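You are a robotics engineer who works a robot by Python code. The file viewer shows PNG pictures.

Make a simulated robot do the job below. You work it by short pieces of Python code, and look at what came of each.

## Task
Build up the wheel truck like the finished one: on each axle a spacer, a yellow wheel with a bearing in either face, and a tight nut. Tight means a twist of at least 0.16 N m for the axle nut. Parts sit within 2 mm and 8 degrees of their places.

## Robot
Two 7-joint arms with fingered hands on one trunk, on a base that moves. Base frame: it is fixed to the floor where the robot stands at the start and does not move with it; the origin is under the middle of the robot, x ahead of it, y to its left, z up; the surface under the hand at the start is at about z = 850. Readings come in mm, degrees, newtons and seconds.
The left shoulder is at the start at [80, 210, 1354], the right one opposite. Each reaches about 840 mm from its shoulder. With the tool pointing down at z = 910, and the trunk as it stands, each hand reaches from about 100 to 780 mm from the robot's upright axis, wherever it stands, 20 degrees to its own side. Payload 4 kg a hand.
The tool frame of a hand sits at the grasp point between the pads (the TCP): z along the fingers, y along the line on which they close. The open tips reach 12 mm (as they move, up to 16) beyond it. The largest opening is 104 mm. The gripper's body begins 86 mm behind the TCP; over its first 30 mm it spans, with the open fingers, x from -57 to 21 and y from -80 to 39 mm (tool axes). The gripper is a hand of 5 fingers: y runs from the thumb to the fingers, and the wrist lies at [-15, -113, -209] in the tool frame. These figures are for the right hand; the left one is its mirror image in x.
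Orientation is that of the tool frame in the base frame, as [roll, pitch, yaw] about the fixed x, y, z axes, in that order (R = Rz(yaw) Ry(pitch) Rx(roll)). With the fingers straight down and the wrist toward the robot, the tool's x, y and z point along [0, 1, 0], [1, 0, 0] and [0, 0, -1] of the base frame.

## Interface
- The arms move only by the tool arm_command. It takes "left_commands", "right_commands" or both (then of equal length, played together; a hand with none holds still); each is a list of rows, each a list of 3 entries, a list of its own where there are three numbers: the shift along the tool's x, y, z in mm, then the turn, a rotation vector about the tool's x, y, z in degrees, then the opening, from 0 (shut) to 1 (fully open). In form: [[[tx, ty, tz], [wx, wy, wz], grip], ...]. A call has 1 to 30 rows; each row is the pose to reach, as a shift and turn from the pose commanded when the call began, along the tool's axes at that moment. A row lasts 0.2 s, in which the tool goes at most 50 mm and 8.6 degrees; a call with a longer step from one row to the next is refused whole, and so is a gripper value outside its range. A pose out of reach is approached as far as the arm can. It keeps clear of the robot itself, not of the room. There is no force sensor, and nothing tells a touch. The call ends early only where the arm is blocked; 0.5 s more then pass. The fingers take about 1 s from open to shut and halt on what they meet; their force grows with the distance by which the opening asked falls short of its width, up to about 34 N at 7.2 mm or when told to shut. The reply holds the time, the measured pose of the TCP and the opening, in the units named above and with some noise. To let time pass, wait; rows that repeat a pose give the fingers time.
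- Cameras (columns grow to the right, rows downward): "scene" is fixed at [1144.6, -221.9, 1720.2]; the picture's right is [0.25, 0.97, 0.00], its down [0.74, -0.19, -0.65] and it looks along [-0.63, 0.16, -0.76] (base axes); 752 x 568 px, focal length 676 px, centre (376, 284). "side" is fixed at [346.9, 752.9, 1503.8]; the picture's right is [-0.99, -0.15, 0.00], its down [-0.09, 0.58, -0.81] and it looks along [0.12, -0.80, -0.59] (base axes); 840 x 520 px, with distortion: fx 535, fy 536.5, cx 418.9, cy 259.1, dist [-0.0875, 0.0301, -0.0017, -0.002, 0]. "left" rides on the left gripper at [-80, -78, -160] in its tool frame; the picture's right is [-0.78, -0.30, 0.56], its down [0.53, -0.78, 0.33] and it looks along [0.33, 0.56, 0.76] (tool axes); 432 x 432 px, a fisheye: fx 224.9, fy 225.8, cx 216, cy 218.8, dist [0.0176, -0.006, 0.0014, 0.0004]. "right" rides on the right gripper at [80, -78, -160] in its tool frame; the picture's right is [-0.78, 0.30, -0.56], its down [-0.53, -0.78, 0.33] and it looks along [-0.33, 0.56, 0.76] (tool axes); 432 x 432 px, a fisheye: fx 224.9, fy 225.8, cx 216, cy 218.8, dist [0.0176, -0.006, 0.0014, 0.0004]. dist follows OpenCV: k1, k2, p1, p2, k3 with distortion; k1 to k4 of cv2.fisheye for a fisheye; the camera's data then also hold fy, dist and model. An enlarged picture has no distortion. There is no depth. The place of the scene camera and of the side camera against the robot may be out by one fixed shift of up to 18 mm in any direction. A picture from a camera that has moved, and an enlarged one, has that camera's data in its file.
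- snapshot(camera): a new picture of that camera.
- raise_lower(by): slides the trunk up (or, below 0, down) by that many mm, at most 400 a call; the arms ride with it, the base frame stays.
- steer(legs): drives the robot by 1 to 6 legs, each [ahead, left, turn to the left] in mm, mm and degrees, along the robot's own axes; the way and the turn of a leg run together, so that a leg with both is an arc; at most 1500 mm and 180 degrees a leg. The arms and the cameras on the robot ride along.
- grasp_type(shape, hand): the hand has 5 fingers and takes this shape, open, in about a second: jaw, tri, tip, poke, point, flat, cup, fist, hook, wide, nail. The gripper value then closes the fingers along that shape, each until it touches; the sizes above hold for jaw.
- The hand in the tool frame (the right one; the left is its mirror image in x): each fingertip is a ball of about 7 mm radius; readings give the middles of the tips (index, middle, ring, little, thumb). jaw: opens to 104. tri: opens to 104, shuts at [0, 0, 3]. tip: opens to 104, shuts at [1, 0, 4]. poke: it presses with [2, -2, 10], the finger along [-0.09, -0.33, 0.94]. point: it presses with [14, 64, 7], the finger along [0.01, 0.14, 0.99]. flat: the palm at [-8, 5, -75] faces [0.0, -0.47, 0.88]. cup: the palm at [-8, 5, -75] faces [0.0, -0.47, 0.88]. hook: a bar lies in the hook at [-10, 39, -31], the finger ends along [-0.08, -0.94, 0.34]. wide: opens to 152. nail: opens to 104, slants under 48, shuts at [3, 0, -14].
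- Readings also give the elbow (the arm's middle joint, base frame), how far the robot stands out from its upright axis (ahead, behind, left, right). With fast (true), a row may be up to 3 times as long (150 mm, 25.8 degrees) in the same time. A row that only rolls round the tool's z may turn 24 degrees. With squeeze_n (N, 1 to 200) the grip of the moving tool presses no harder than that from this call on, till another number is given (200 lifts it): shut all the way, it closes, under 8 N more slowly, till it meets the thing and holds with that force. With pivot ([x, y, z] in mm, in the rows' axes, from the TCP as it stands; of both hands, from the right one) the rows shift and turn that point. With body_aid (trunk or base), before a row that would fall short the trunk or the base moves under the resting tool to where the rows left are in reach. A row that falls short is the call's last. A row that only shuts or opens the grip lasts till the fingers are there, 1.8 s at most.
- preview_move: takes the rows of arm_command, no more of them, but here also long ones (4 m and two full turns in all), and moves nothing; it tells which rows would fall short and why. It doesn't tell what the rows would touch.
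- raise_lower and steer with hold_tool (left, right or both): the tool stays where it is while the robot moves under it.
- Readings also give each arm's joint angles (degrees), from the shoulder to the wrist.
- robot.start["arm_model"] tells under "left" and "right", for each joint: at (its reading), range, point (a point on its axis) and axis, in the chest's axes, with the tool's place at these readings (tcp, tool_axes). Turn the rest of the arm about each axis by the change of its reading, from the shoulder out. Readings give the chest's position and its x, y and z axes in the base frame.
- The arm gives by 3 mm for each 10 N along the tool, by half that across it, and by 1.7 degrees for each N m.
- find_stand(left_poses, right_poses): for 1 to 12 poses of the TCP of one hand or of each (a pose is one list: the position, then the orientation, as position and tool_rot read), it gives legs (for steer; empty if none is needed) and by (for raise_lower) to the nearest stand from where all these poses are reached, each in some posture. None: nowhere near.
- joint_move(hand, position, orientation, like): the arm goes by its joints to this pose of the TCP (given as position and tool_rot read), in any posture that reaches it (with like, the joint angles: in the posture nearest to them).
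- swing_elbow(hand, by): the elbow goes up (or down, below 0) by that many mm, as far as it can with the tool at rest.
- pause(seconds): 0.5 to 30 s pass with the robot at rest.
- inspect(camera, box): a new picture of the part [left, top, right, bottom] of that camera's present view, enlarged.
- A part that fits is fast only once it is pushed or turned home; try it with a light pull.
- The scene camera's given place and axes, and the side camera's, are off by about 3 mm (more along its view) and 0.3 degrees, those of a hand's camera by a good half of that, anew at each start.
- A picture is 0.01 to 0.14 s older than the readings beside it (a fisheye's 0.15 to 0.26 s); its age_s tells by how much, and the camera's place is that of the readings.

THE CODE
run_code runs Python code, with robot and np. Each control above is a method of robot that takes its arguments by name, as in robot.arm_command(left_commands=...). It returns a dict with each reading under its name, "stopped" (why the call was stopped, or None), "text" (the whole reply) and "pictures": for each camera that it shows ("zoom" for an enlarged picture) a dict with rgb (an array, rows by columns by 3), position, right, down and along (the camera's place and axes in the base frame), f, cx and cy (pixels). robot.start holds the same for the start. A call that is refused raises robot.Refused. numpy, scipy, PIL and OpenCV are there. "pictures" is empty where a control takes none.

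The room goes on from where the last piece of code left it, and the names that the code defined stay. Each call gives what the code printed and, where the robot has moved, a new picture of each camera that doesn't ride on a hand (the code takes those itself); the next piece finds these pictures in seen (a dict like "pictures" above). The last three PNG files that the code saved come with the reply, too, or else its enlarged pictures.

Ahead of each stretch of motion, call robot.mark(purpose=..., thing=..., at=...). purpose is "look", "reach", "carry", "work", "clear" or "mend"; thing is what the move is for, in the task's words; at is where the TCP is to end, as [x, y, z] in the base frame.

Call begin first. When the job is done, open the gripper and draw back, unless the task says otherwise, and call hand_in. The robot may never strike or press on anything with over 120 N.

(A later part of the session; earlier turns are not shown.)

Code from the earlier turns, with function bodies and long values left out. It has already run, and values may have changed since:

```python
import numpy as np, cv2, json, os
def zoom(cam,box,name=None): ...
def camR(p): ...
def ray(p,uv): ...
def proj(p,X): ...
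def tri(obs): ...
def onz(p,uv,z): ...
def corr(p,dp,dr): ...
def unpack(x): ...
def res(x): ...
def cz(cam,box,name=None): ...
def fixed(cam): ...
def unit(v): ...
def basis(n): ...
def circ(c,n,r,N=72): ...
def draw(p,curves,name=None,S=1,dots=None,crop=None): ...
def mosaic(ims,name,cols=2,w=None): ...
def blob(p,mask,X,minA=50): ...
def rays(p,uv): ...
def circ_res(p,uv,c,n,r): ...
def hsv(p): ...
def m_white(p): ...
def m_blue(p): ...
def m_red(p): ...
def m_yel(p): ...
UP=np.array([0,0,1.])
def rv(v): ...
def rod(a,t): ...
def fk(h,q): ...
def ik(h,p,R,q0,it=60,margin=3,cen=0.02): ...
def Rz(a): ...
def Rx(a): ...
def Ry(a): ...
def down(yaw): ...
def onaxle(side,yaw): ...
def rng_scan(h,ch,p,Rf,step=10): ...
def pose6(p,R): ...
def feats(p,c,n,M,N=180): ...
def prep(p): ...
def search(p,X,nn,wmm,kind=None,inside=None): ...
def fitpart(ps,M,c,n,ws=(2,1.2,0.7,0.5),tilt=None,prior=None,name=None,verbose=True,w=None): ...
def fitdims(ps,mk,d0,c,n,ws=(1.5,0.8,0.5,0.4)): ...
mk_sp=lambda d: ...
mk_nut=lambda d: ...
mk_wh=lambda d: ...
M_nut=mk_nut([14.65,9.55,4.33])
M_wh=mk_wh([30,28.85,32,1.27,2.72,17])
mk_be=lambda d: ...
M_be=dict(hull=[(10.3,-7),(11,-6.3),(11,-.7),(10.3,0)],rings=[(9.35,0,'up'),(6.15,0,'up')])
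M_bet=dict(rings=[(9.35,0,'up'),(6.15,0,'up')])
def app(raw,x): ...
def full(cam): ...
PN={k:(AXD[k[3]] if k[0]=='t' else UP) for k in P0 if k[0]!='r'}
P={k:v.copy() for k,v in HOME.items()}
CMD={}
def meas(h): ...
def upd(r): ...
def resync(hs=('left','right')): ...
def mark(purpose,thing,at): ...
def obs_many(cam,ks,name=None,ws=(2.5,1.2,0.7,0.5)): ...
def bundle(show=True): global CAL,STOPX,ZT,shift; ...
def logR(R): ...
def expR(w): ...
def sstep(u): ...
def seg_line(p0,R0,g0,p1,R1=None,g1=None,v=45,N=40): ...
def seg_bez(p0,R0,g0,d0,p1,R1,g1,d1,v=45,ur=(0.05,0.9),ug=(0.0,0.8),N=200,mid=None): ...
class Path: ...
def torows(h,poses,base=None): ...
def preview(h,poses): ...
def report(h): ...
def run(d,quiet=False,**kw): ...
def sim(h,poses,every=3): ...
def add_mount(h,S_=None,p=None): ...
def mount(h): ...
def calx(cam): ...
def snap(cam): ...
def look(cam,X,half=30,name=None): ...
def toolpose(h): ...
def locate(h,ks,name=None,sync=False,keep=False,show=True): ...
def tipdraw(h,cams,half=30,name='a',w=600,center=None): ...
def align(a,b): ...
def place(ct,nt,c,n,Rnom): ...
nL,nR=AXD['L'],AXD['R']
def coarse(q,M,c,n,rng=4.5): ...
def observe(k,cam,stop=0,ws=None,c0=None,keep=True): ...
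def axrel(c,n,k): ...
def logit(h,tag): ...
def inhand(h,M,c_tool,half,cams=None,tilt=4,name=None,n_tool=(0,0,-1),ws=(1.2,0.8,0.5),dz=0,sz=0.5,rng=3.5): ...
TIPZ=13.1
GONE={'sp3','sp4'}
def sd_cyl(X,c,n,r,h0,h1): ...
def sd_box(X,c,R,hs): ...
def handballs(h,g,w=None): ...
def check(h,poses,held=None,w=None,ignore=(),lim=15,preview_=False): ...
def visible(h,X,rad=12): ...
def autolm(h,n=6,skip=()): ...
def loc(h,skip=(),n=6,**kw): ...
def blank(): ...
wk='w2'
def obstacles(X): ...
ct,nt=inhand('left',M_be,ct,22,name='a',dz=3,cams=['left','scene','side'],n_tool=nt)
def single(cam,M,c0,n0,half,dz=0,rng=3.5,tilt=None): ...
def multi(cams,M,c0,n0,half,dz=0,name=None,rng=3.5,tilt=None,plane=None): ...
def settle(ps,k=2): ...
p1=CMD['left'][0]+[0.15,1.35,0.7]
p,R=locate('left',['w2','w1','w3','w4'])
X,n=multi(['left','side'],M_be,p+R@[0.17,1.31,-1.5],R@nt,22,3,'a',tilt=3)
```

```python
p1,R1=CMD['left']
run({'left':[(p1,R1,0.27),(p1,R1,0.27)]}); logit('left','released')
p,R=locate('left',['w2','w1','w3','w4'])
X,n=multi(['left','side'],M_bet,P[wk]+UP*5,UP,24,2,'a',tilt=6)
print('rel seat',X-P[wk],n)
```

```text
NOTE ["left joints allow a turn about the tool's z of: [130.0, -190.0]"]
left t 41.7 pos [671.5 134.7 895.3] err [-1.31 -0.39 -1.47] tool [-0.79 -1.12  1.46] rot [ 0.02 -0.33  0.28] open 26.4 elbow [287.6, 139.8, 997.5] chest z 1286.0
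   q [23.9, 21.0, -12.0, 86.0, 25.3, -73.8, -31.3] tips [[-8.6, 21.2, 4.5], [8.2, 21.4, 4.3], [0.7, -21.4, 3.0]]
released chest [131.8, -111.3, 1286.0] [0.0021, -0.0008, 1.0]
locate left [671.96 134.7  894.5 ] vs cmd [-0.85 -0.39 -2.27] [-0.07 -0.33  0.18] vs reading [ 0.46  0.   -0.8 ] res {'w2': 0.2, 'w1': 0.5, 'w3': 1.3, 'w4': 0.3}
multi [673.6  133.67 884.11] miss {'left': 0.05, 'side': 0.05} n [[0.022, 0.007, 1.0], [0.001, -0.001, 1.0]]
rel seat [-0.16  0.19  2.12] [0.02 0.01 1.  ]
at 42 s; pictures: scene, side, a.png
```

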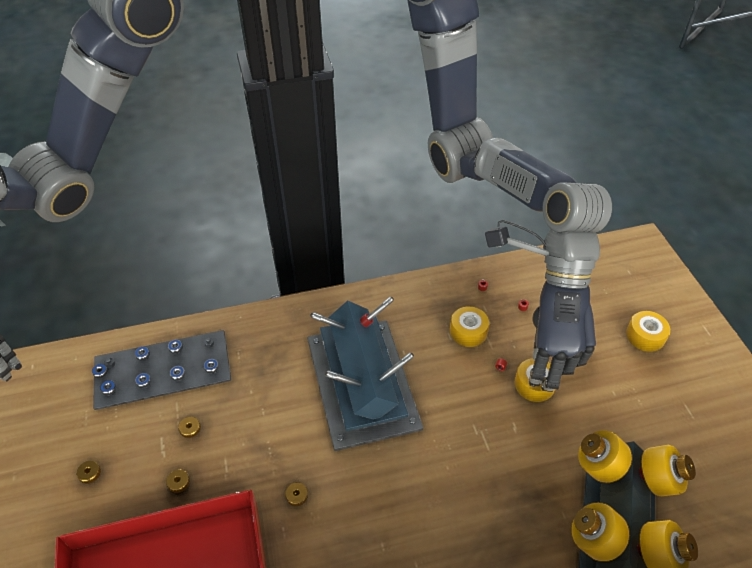

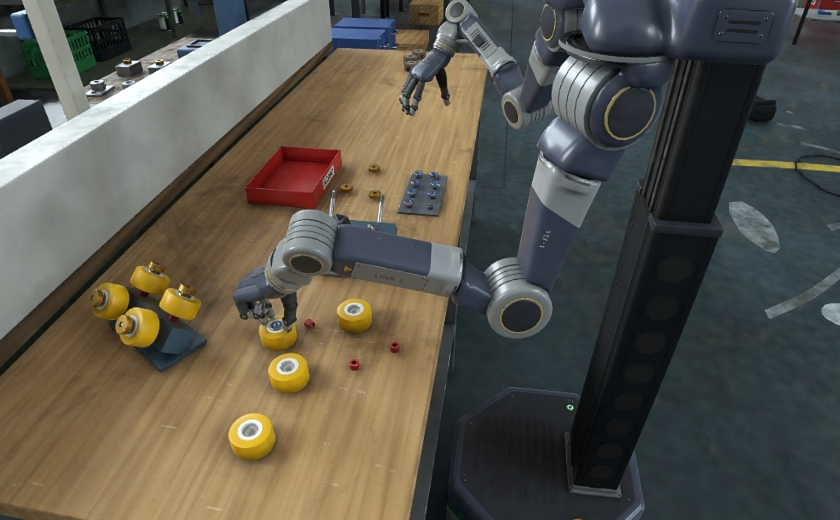

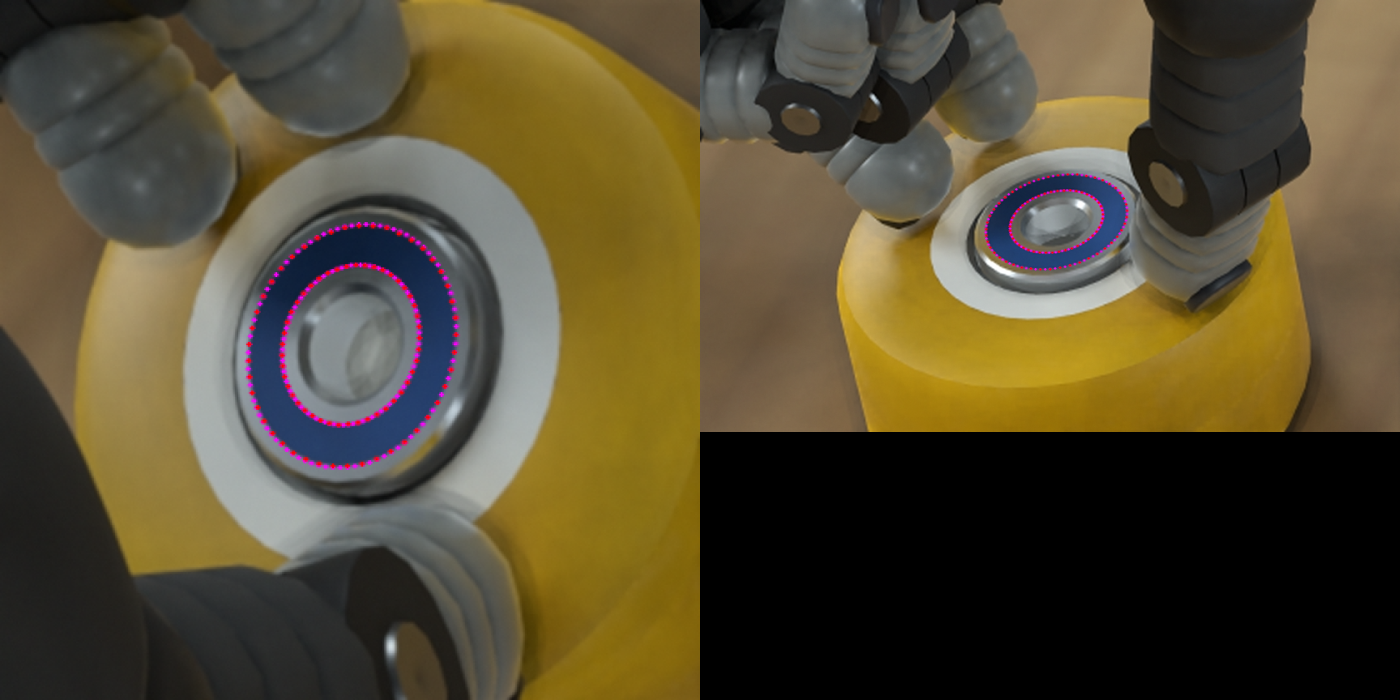

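```python
Xn,e=tri([(full('scene'),(591.5,443.5)),(full('side'),(184.5,287.5))]); print(Xn,e)
Xm,e=tri([(full('scene'),(688.5,467)),(full('side'),(123,327))]); print(Xm,e)
ax=unit(np.r_[(Xm-Xn)[:2],0]); nA=unit(-ax+UP); nB=unit(ax+UP); print(nA,nB)
out=[]
for X0,n0 in((Xn,nA),(Xm,nB)):
    ps=[look(c,X0-n0*22,45) for c in('scene','side')]
    cw,nw=fitpart(ps,M_wh,X0-n0*16,n0,tilt=3,ws=(3,2,1,0.5,0.4))
    ps2=[look(c,cw+nw*7,22) for c in('scene','side')]
    cn,nn_=fitpart(ps2,M_nut,cw+nw*16,nw,ws=(1.5,1,0.5,0.4)); print('nut top above wheel face',(cn-cw)@nw)
    out+=[draw(q,[circ(cw,nw,17),circ(cw+nw*2,nw,9.35),circ(cw+nw*1.3,nw,11),circ(cn-nw*1,nw,2.9,30)],S=1) for q in ps2]
mosaic(out,'a',w=840)
```

```text
[823.26 131.35 944.65] [2.9 2.9]
[877.81 233.08 939.21] [0.13 0.13]
[-0.33 -0.62  0.71] [0.33 0.62 0.71]
fit [825.9  138.85 932.36] [-0.353, -0.612, 0.708] n [170, 176] med 0.047 sig [0.03 0.03 0.05 0.12 0.11]
fit [820.41 129.08 943.78] [-0.353, -0.612, 0.708] n [230, 207] med 0.067 sig [0.03 0.03 0.04 0.   0.  ]
nut top above wheel face 16.008234152380084
fit [872.97 224.66 928.53] [0.354, 0.608, 0.71] n [173, 53] med 0.087 sig [0.05 0.07 0.1  0.14 0.14]
fit [879.03 233.76 941.19] [0.354, 0.608, 0.71] n [226, 72] med 0.078 sig [0.04 0.06 0.09 0.   0.  ]
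nut top above wheel face 16.673270998311374
at 42 s; pictures: a.png
```

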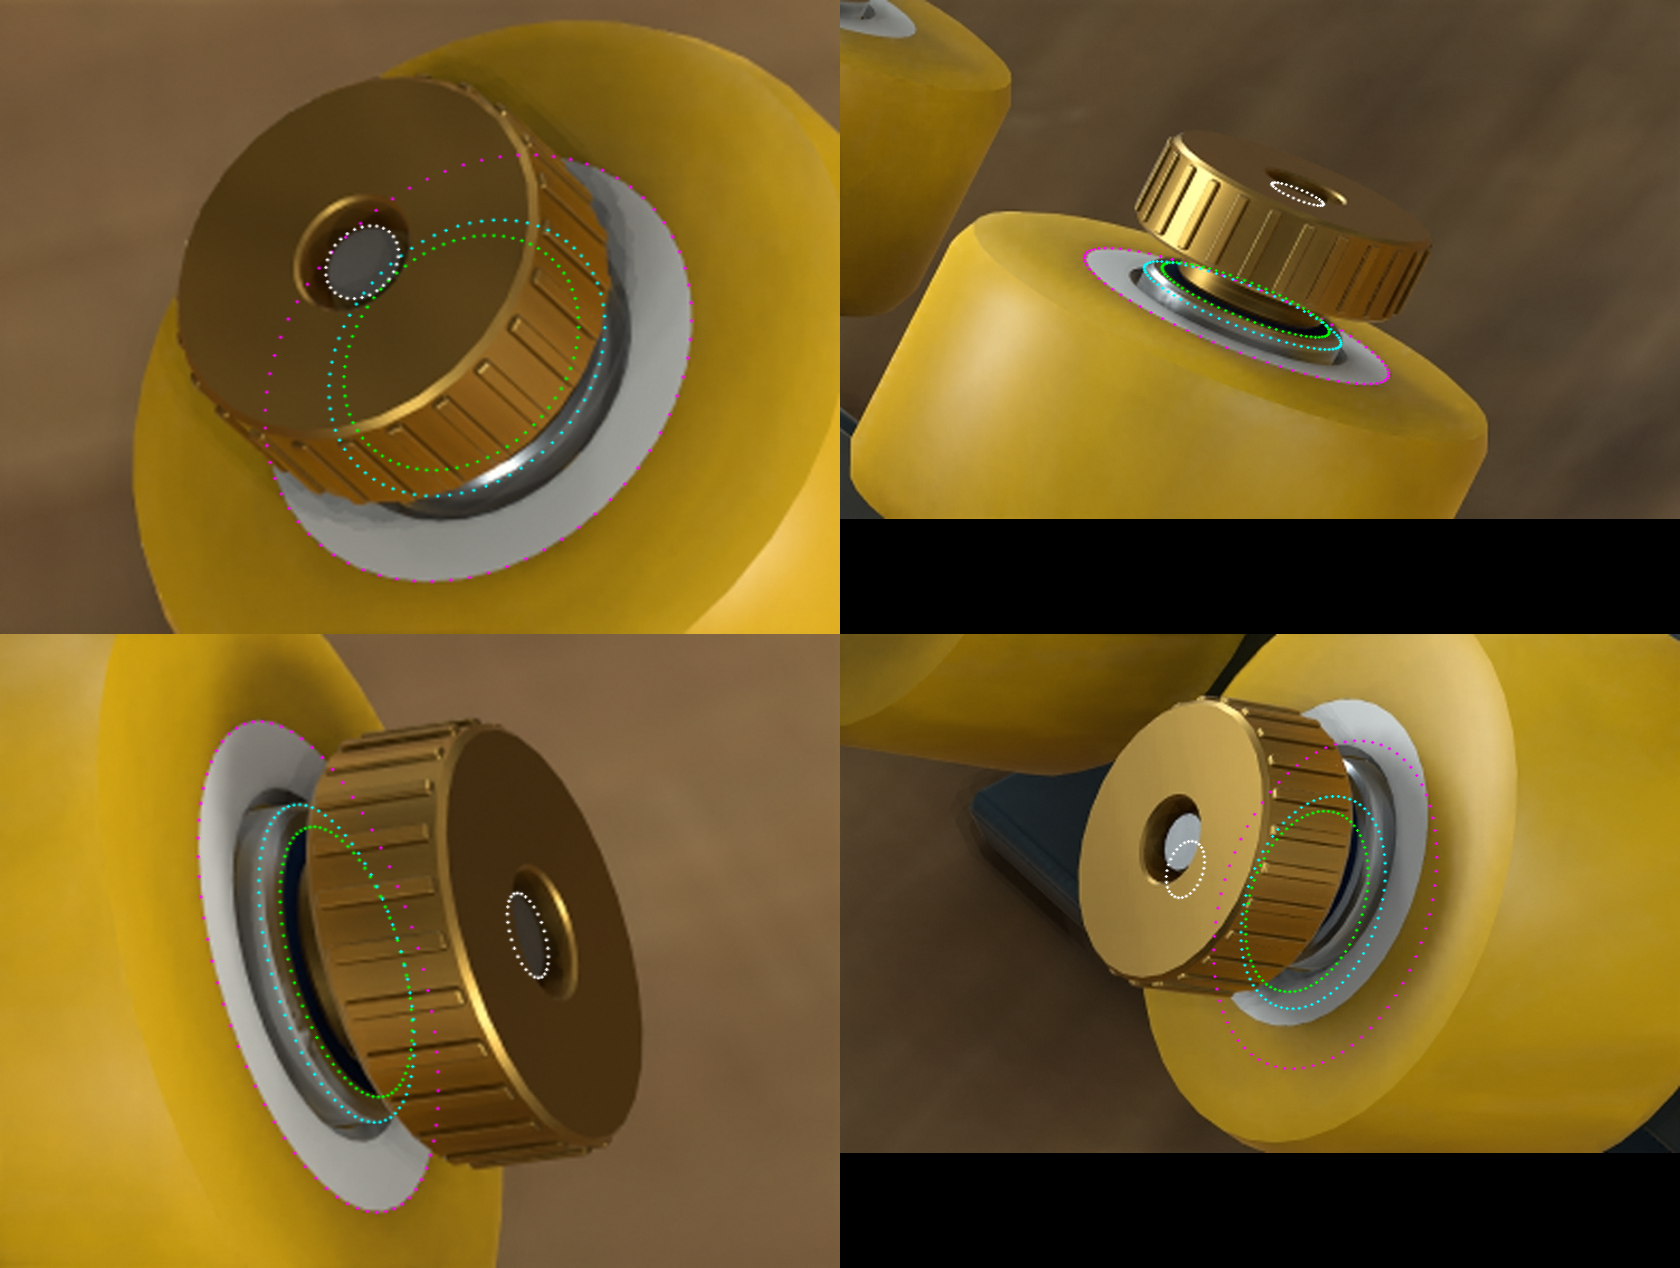

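```python
p,R=toolpose('left'); off=CMD['left'][0]-p; R1=CMD['left'][1]
pc=P[wk]+UP*(2.1+12.6)-R@[0,2.5,0]; pc=pc+off
mark('work','bearing',pc-off-UP*1)
rows=[(pc+UP*3,R1,0.2),(pc+UP*3.5,R1,0.08),(pc+UP*3,R1,0.0),(pc+UP*1,R1,0.0),(pc-UP*2,R1,0.0),(pc-UP*5,R1,0.0),(pc-UP*7,R1,0.0),(pc-UP*7,R1,0.0),(pc-UP*7,R1,0.0)]
run({'left':rows},squeeze_n=8); logit('left','press')
p,R=locate('left',['w2','w1','w3','w4'])
print('give',p-(pc-off-UP*7))
a=look('left',P[wk],28); b=look('side',P[wk],28); mosaic([a['rgb'],b['rgb']],'a',w=700)
```

```text
NOTE ["left joints allow a turn about the tool's z of: [130.0, -190.0]"]
left t 45.0 pos [672.2 134.  895.3] err [-0.07 -0.73  3.41] tool [-0.78  0.29 -3.39] rot [-0.28 -0.33  0.18] open 0.1 elbow [289.3, 140.1, 1000.3] chest z 1284.7
   q [23.8, 21.2, -11.9, 85.4, 25.5, -73.4, -31.4] tips [[-8.3, 1.8, 4.3], [9.6, 2.6, 2.6], [-0.7, -3.9, 1.5]]
press chest [129.7, -111.9, 1284.7] [0.0007, -0.0013, 1.0]
locate left [673.06 134.66 894.71] vs cmd [ 0.79 -0.06  2.81] [-0.33 -0.27  0.12] vs reading [ 0.86  0.66 -0.59] res {'w2': 1.1, 'w1': 1.2, 'w3': 1.0, 'w4': 0.1}
give [1.64 0.33 5.08]
at 45 s; pictures: scene, side, a.png
```

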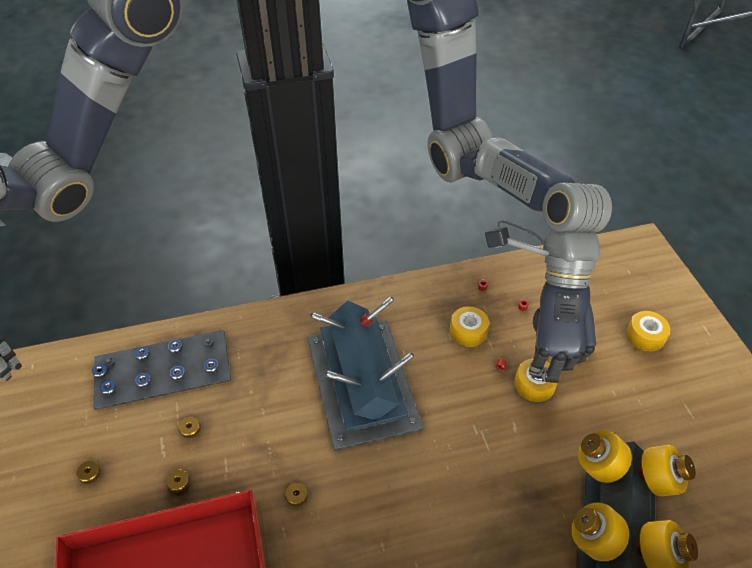

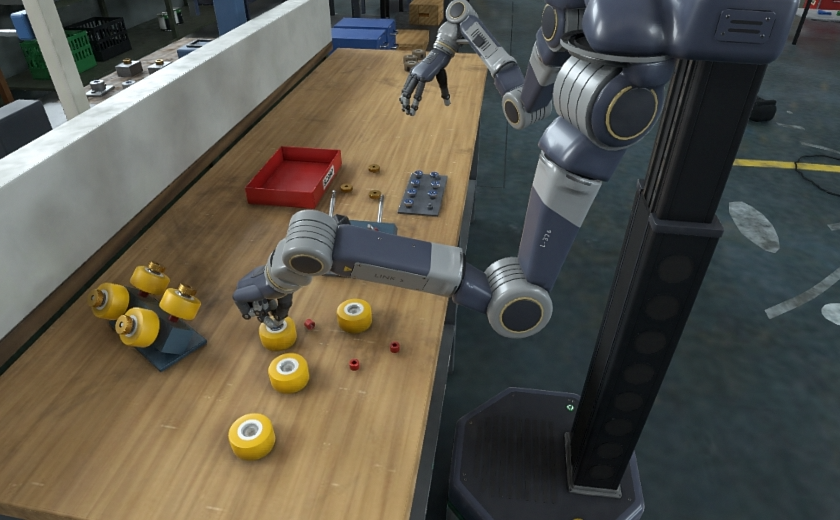

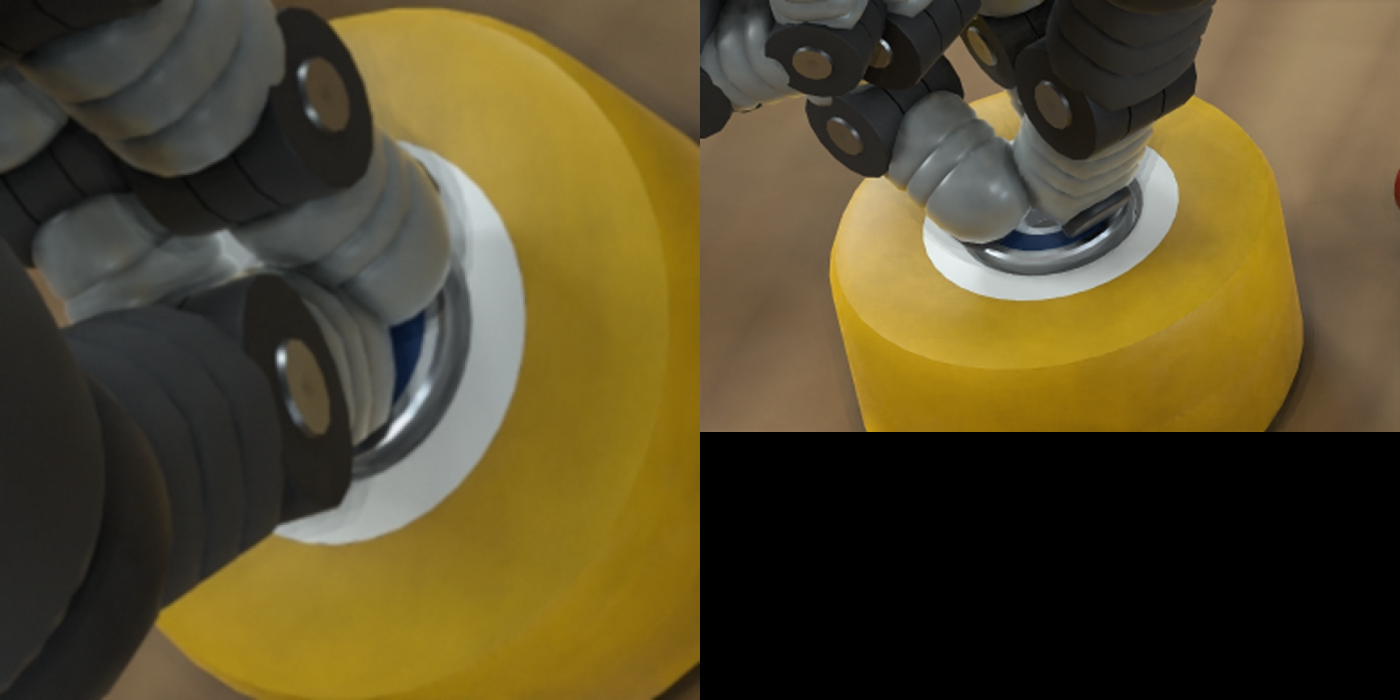

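```python
def bear_target(h,k,yaw,z=0.4):
    R=down(yaw); return P[k]-R@[0,0.8,z],R
pg,Rg=bear_target('left','b1',-45)
pl=Path('left').by([0,0,14],v=14).curve([0,-10,150],pg+[0,0,16],Rg,[0,0,190],g=0.35).line(pg+[0,0,0.5],v=7).rows()
check('left',pl,ignore=('w2',))
mark('reach','bearing',pg)
run({'left':settle(pl,1)}); logit('left','at b1')
p,R=loc('left',keep=True); print('bearing top in tool',R.T@(P['b1']-p))
ps=[look(c,P[wk],24) for c in('scene','side')]; c,n=fitpart(ps,M_bet,P[wk]+UP*2,UP,tilt=3,name='a',ws=(1,0.5,0.4)); 
cw,n=fitpart([look(c_,P[wk]-UP*12,42) for c_ in('scene','side')],M_wh,P[wk],UP); print('wheel moved',cw-P[wk],'bearing',c-cw)
```

```text
left 20 rows; ik err 0.0 joint use 0.81 end q [-23.  36. -50.  71.  10. -62.  29.] elbow [ 366.   45. 1036.] | near (mm,row,ball): {'b1': (5.5, 19, 0), 'b2': (8.5, 19, 1), 'table': (9.0, 19, 1)}
NOTE ["left joints allow a turn about the tool's z of: [100.0, -100.0]"]
left t 49.4 pos [ 527.4 -329.5  874.3] err [-0.54 -1.13  2.3 ] tool [-1.18  0.43 -2.3 ] rot [-0.2  0.  -0. ] open 35.2 elbow [340.4, 35.4, 1021.9] chest z 1284.3
   q [-30.8, 32.4, -37.1, 71.7, 4.9, -63.5, 23.5] tips [[-9.3, 25.2, 4.2], [9.2, 24.8, 3.8], [0.4, -26.3, 2.9]]
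at b1 chest [130.9, -112.3, 1284.3] [0.002, -0.0018, 1.0]
locate left [ 528.15 -329.43  875.28] vs cmd [ 0.21 -1.06  3.28] [-0.17  0.04 -0.13] vs reading [0.75 0.07 0.98] res {'b6': 0.2, 'b1': 0.2, 'b7': 0.1, 'b2': 0.1, 'b3': 0.1, 'b8': 0.5}
bearing top in tool [ 0.6  -0.11  4.18]
fit [673.9  133.81 884.06] [0.0, 0.0, 1.0] n [180, 180] med 0.031 sig [0.03 0.03 0.03 0.36 0.32]
fit [673.85 133.54 881.95] [-0.0, -0.0, 1.0] n [190, 177] med 0.046 sig [0.03 0.03 0.04 0.   0.  ]
wheel moved [ 0.09  0.06 -0.03] bearing [0.05 0.27 2.1 ]
at 49 s; pictures: scene, side, a.png
```

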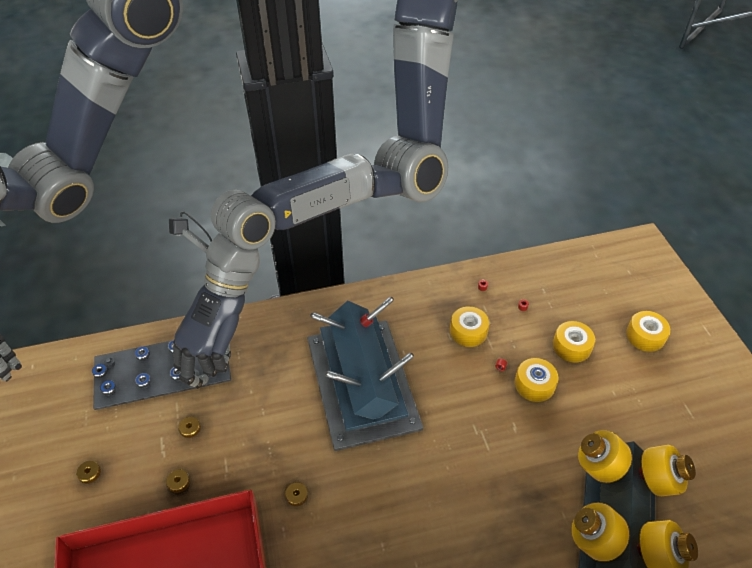

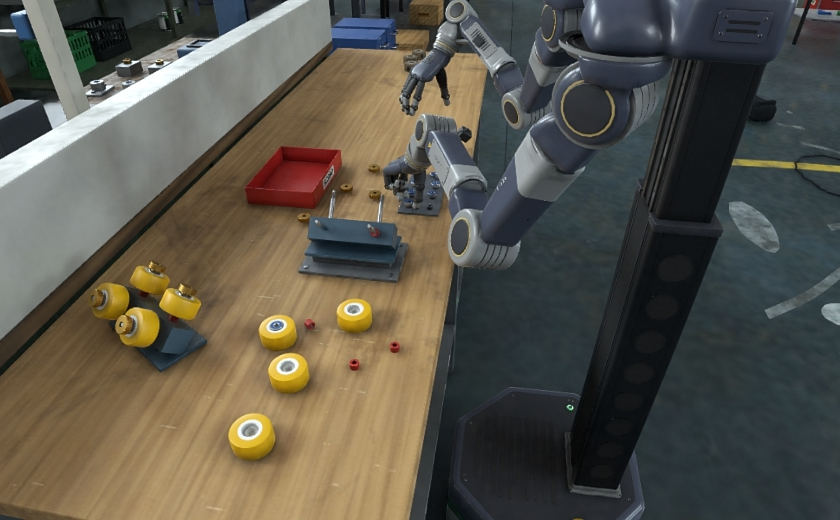

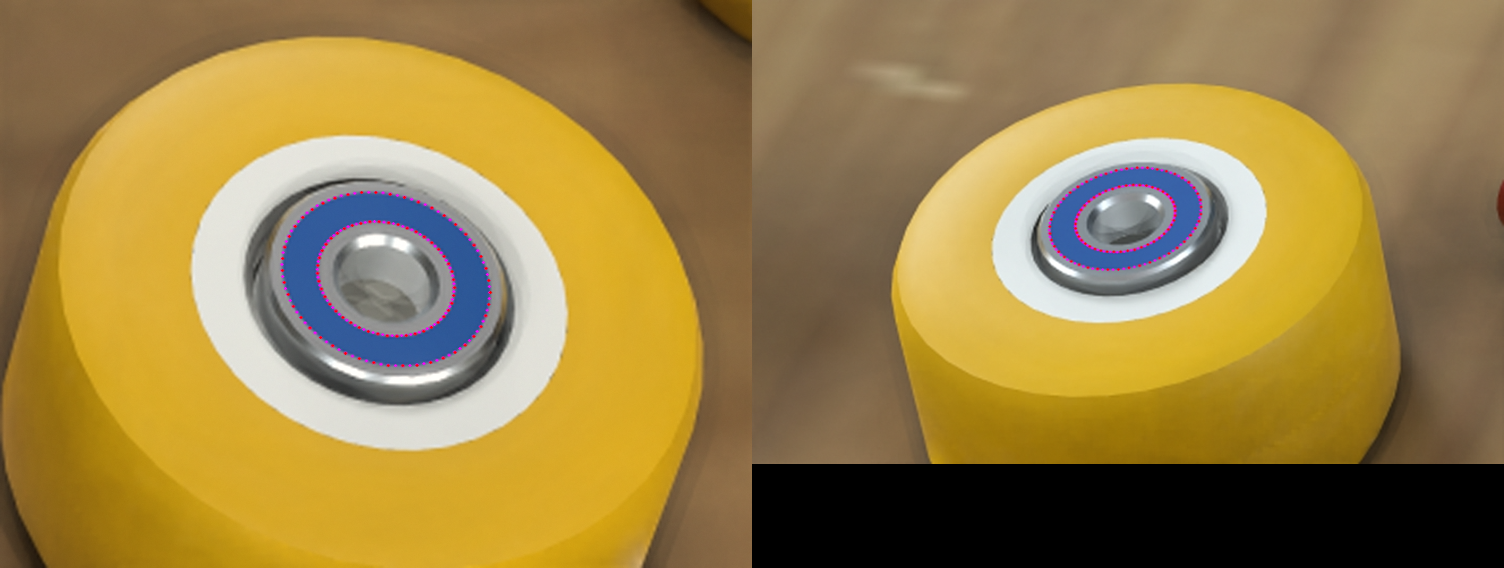

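```python
P[wk]=cw; HOMEW2=cw
def shift_to(h,target,gain=1.0):
    p,R=toolpose(h); return CMD[h][0]+(np.array(target)-p)*gain
p1=shift_to('left',pg,0.9); R1=CMD['left'][1]
run({'left':[(p1,R1,0.35),(p1,R1,0.30),(p1,R1,0.0),(p1,R1,0.0)]},squeeze_n=8); logit('left','grip b1')
GONE.add('b1')
p,R=loc('left',keep=True); loc('right',show=False)
X,n=multi(['left','right'],M_be,P['b1'],UP,22,3,'a',tilt=3,plane=1)
ct,nt=R.T@(X-p),R.T@n; print('in tool',ct,nt)
```

```text
NOTE ["left joints allow a turn about the tool's z of: [100.0, -100.0]"]
left t 51.6 pos [ 526.5 -327.   869.3] err [-1.25  0.42  0.7 ] tool [-0.58 -1.18 -0.7 ] rot [-0.1  0.1 -0.2] open 14.7 elbow [340.9, 36.3, 1020.9] chest z 1284.3
   q [-30.7, 31.9, -37.1, 71.5, 4.7, -62.9, 23.4] tips [[-8.6, 13.6, 4.4], [8.6, 13.8, 4.5], [-0.3, -16.2, 3.2]]
grip b1 chest [130.9, -112.3, 1284.3] [0.002, -0.0019, 1.0]
locate left [ 527.65 -327.63  869.13] vs cmd [-0.1  -0.21  0.53] [-0.13  0.14 -0.18] vs reading [ 1.15 -0.63 -0.17] res {'b6': 0.3, 'b7': 0.3, 'b2': 0.6, 'b3': 0.4, 'b8': 0.3, 'b4': 0.2}
multi [ 528.61 -328.38  871.07] miss {'left': 0.03, 'right': 0.03} n [[0.013, -0.013, 1.0], [0.017, -0.013, 1.0]]
in tool [ 0.15  1.22 -1.94] [ 0.    0.02 -1.  ]
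at 52 s; pictures: scene, side, a.png
```

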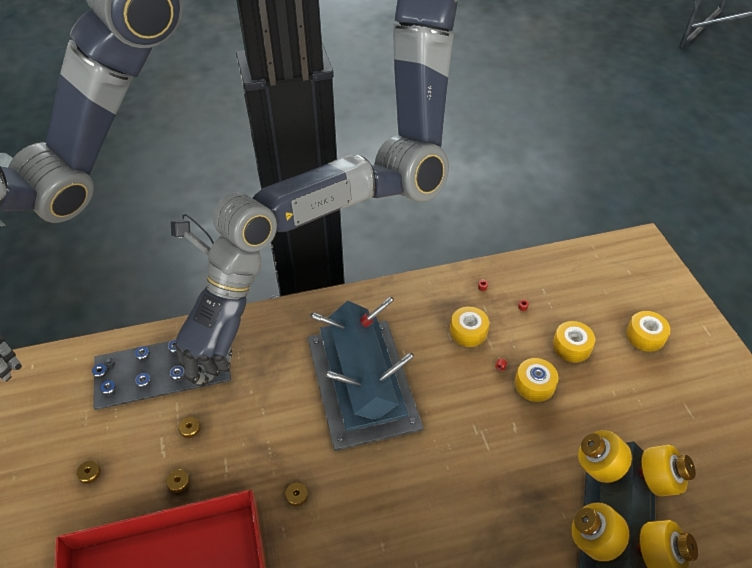

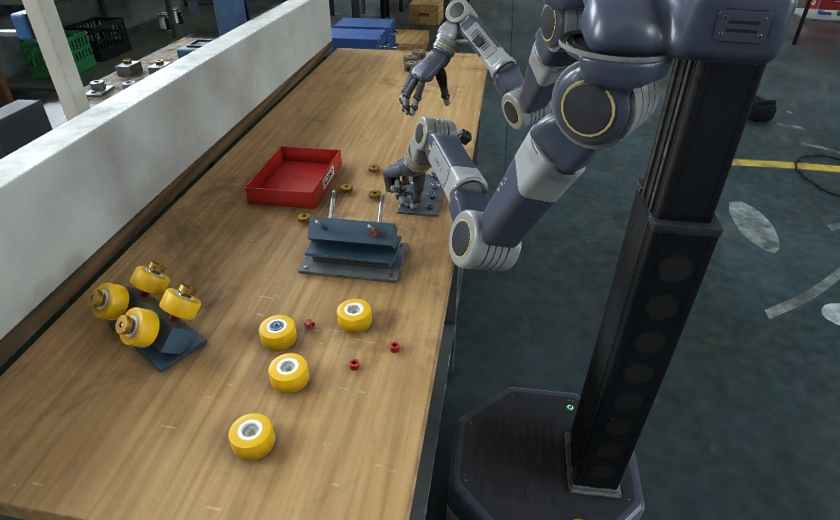

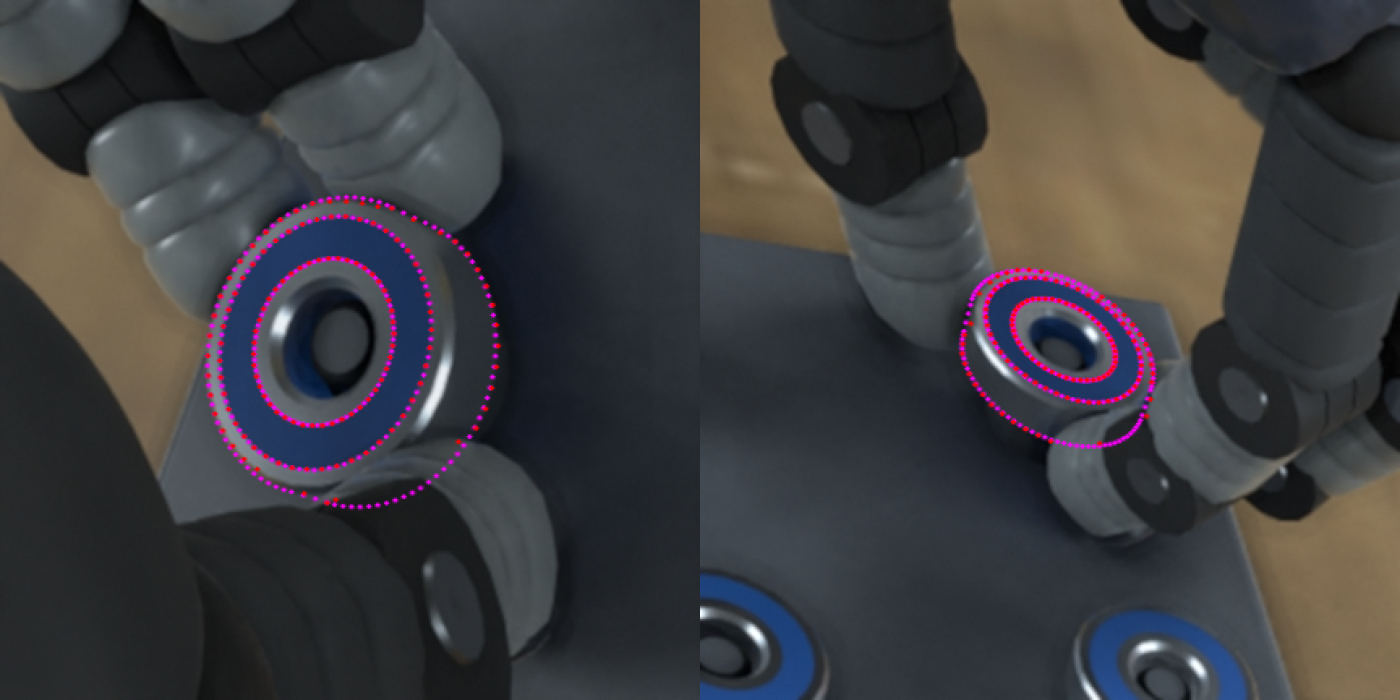

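```python
def settle(ps,k=3): return list(ps)+[ps[-1]]*k
p0,R1=CMD['left']; p1=p0+[0,0,2.2]
mark('mend','bearing',p1)
run({'left':[(p0,R1,0.25),(p1,R1,0.25),(p1,R1,0.25),(p1,R1,0.0),(p1,R1,0.0)]},squeeze_n=8); logit('left','regrip b1')
p,R=loc('left',keep=True); loc('right',show=False)
X,n=multi(['left','right'],M_be,P['b1'],UP,22,3,'a',tilt=3,plane=1)
ct,nt=R.T@(X-p),R.T@n; print('in tool',ct,nt)
tip=P['tipLnear']
pp,Rp=place(ct,nt,tip+nL*(TIPZ-ct[2]+1),nL,onaxle('L',0))
pl=Path('left').by([0,0,10],v=6).curve([0,0,200],pp+nL*12,Rp,nL*110+[0,0,20],v=38,ur=(0.1,0.9)).line(pp,v=6).rows(acc=9)
check('left',pl,held=(ct,nt,11,7),w=22,ignore=('b2','b6'))
```

```text
NOTE ["left joints allow a turn about the tool's z of: [100.0, -100.0]"]
left t 54.2 pos [ 527.1 -327.   871.6] err [-0.65  0.42  0.8 ] tool [-0.16 -0.75 -0.8 ] rot [-0.1  0.2 -0.2] open 13.9 elbow [339.7, 34.0, 1020.6] chest z 1284.3
   q [-30.6, 32.0, -37.1, 71.8, 4.8, -63.3, 23.3] tips [[-8.9, 14.0, 4.8], [8.6, 13.8, 4.5], [-0.3, -16.2, 3.2]]
regrip b1 chest [130.8, -112.2, 1284.3] [0.0019, -0.0018, 1.0]
locate left [ 528.1  -327.73  871.31] vs cmd [ 0.35 -0.31  0.51] [-0.12  0.03 -0.14] vs reading [ 1.   -0.73 -0.29] res {'b6': 0.2, 'b7': 0.2, 'b2': 0.5, 'b3': 0.2, 'b8': 0.6, 'b4': 0.1}
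multi [ 528.28 -328.26  871.14] miss {'left': 0.06, 'right': 0.06} n [[0.007, -0.01, 1.0], [0.002, -0.018, 1.0]]
in tool [-0.25  0.5   0.17] [-0.    0.01 -1.  ]
left 19 rows; ik err 0.0 joint use 0.77 end q [ 15.  -4. -11. 116.  39. -72.  13.] elbow [167.  90. 987.] | near (mm,row,ball): {'table': (10.8, 0, 1), 'tipLnear': (8.6, 18, 0)}
at 54 s; pictures: scene, side, a.png
```

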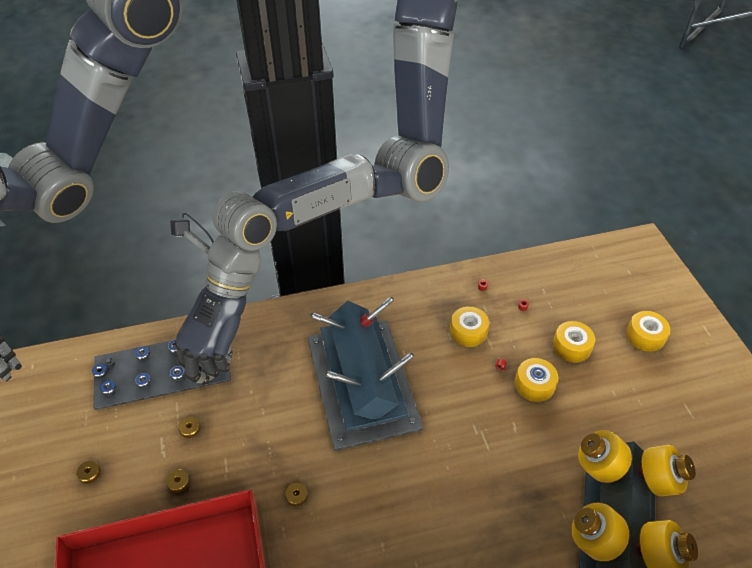

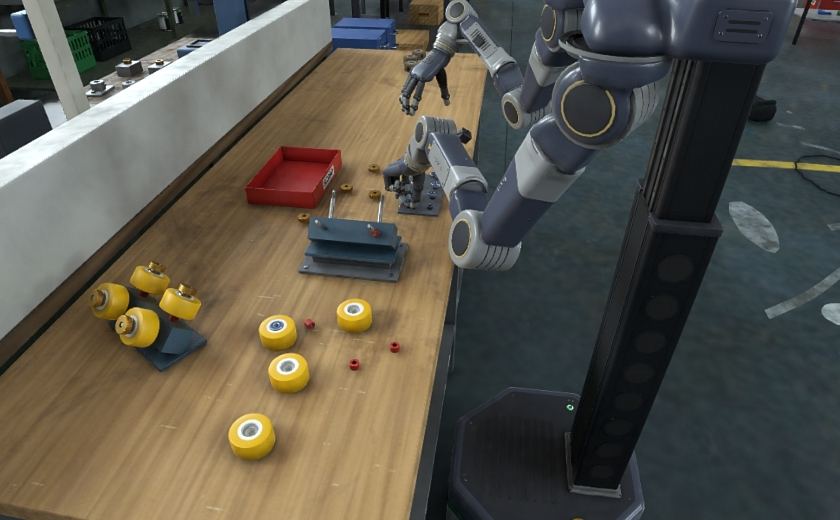

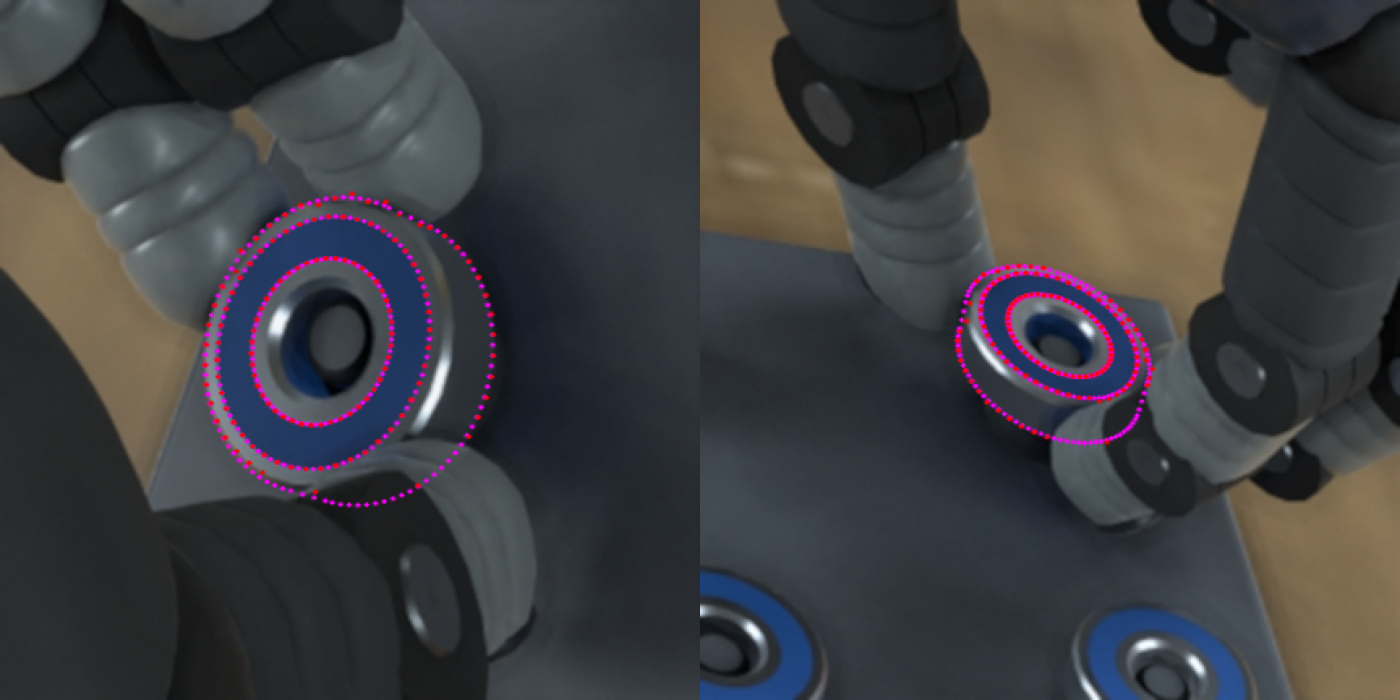

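```python
pp,Rp=place(ct,nt,tip+nL*11,nL,onaxle('L',0))
pl=Path('left').by([0,0,10],v=6).curve([0,0,200],pp+nL*14,Rp,nL*110+[0,0,20],v=38,ur=(0.1,0.9)).line(pp,v=6).rows(acc=9)
mark('carry','bearing',pp-nL*50)
run({'left':settle(pl)}); logit('left','pre Lnear')
p,R=loc('left',keep=True)
X,n=multi(['left','scene','right'],M_be,p+R@ct,R@nt,22,3,'a',tilt=3,plane=1)
print('in tool',R.T@(X-p),R.T@n); axrel(X,n,'tipLnear')
```

```text
NOTE ["left joints allow a turn about the tool's z of: [200.0, -70.0]"]
left t 58.9 pos [550.9 -48.2 979.9] err [-2.11 -0.84 -0.43] tool [-0.28 -2.12  0.87] rot [ 0.03 -0.32 -0.08] open 12.4 elbow [162.1, 95.2, 984.2] chest z 1284.5
   q [6.8, -5.1, -3.6, 116.3, 39.3, -70.3, 13.4] tips [[-8.9, 13.3, 4.0], [9.5, 13.8, 3.5], [-0.1, -14.4, 2.4]]
pre Lnear chest [131.0, -112.1, 1284.5] [0.0016, -0.0011, 1.0]
locate left [551.7  -48.16 977.6 ] vs cmd [-1.3  -0.79 -2.73] [ 0.06 -0.35 -0.05] vs reading [ 0.8   0.04 -2.3 ] res {'tipLfar': 0.7, 'b6': 0.2, 'b2': 0.3, 'b7': 0.2, 'b3': 0.1, 'b4': 0.3}
multi [552.53 -47.72 978.17] miss {'left': 0.09, 'scene': 0.25, 'right': 0.29} n [[-0.023, 0.73, 0.683], [-0.028, 0.723, 0.69], [-0.016, 0.729, 0.685]]
in tool [-0.1   0.83 -0.7 ] [ 0.03 -0.01 -1.  ]
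rel to tipLnear along 9.38 x -0.99 cross 1.53 tilt x -1.3 cross 1.9
at 59 s; pictures: scene, side, a.png
```

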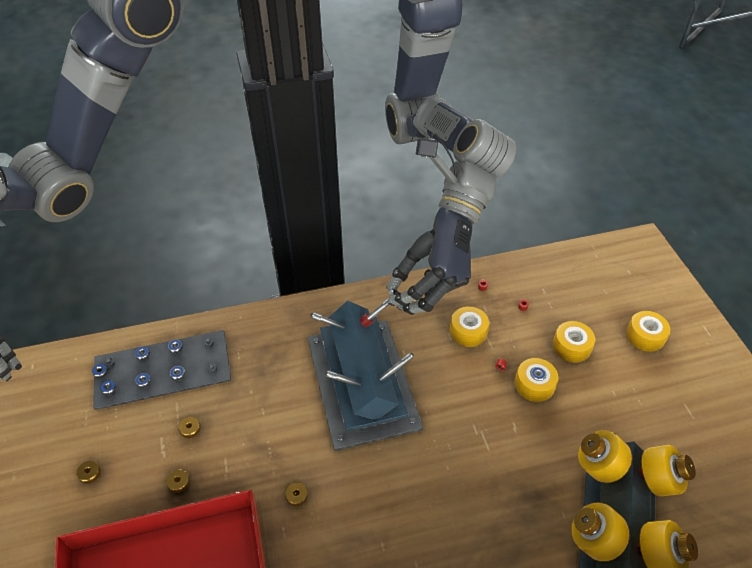

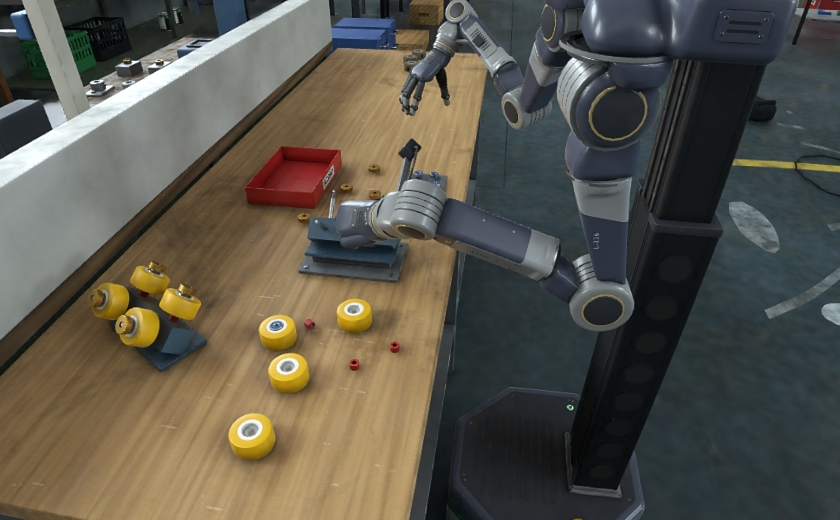

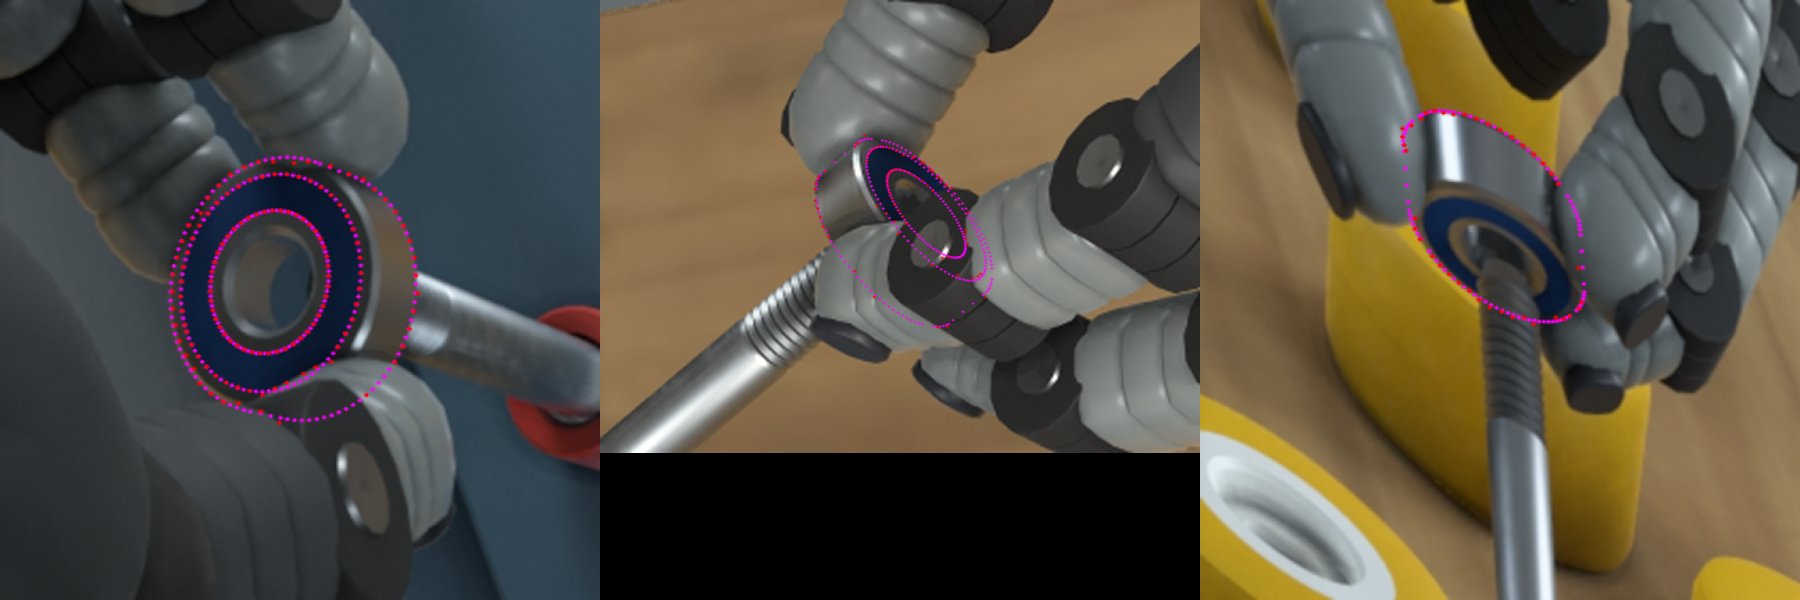

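```python
def lateral(X,k):
    d=X-P[k]; return d-PN[k]*(d@PN[k])
def along(X,k): return (X-P[k])@PN[k]
p0,R1=CMD['left']; corr_=-lateral(X-n*5,'tipLnear')*0.85
run({'left':settle(Path('left').line(p0+corr_-nL*1.0,v=3).by(-nL*11,v=3.5).rows(),2)}); logit('left','on Lnear')
p,R=loc('left')
X,n=multi(['left','scene'],M_be,p+R@ct,R@nt,22,3,'a',tilt=3,plane=1)
print('in tool',R.T@(X-p),R.T@n); axrel(X,n,'tipLnear')
```

```text
NOTE ["left joints allow a turn about the tool's z of: [200.0, -130.0]"]
left t 60.2 pos [551.7 -58.  972.1] err [-2.05 -1.33 -0.57] tool [-0.52 -2.07  1.31] rot [-0.04 -0.32 -0.15] open 12.3 elbow [155.4, 95.8, 987.3] chest z 1284.5
   q [5.7, -5.8, -4.8, 115.3, 38.1, -67.7, 13.9] tips [[-8.9, 13.3, 4.0], [9.5, 13.8, 3.5], [-0.1, -14.4, 2.4]]
on Lnear chest [131.1, -112.2, 1284.5] [0.0016, -0.0012, 1.0]
locate left [551.74 -57.37 970.67] vs cmd [-2.01 -0.7  -2.  ] [ 0.01 -0.28 -0.12] vs reading [ 0.04  0.63 -1.43] res {'tipLnear': 0.6, 'tipLfar': 0.8, 'b6': 0.8, 'b2': 0.3, 'b7': 0.2, 'b3': 0.8}
multi [553.35 -57.27 970.63] miss {'left': 0.03, 'scene': 0.03} n [[-0.015, 0.721, 0.693], [-0.02, 0.726, 0.688]]
in tool [ 0.09  1.61 -0.02] [ 0.01 -0.   -1.  ]
rel to tipLnear along -2.70 x -0.16 cross 0.10 tilt x -0.9 cross 1.1
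at 60 s; pictures: scene, side, a.png
```

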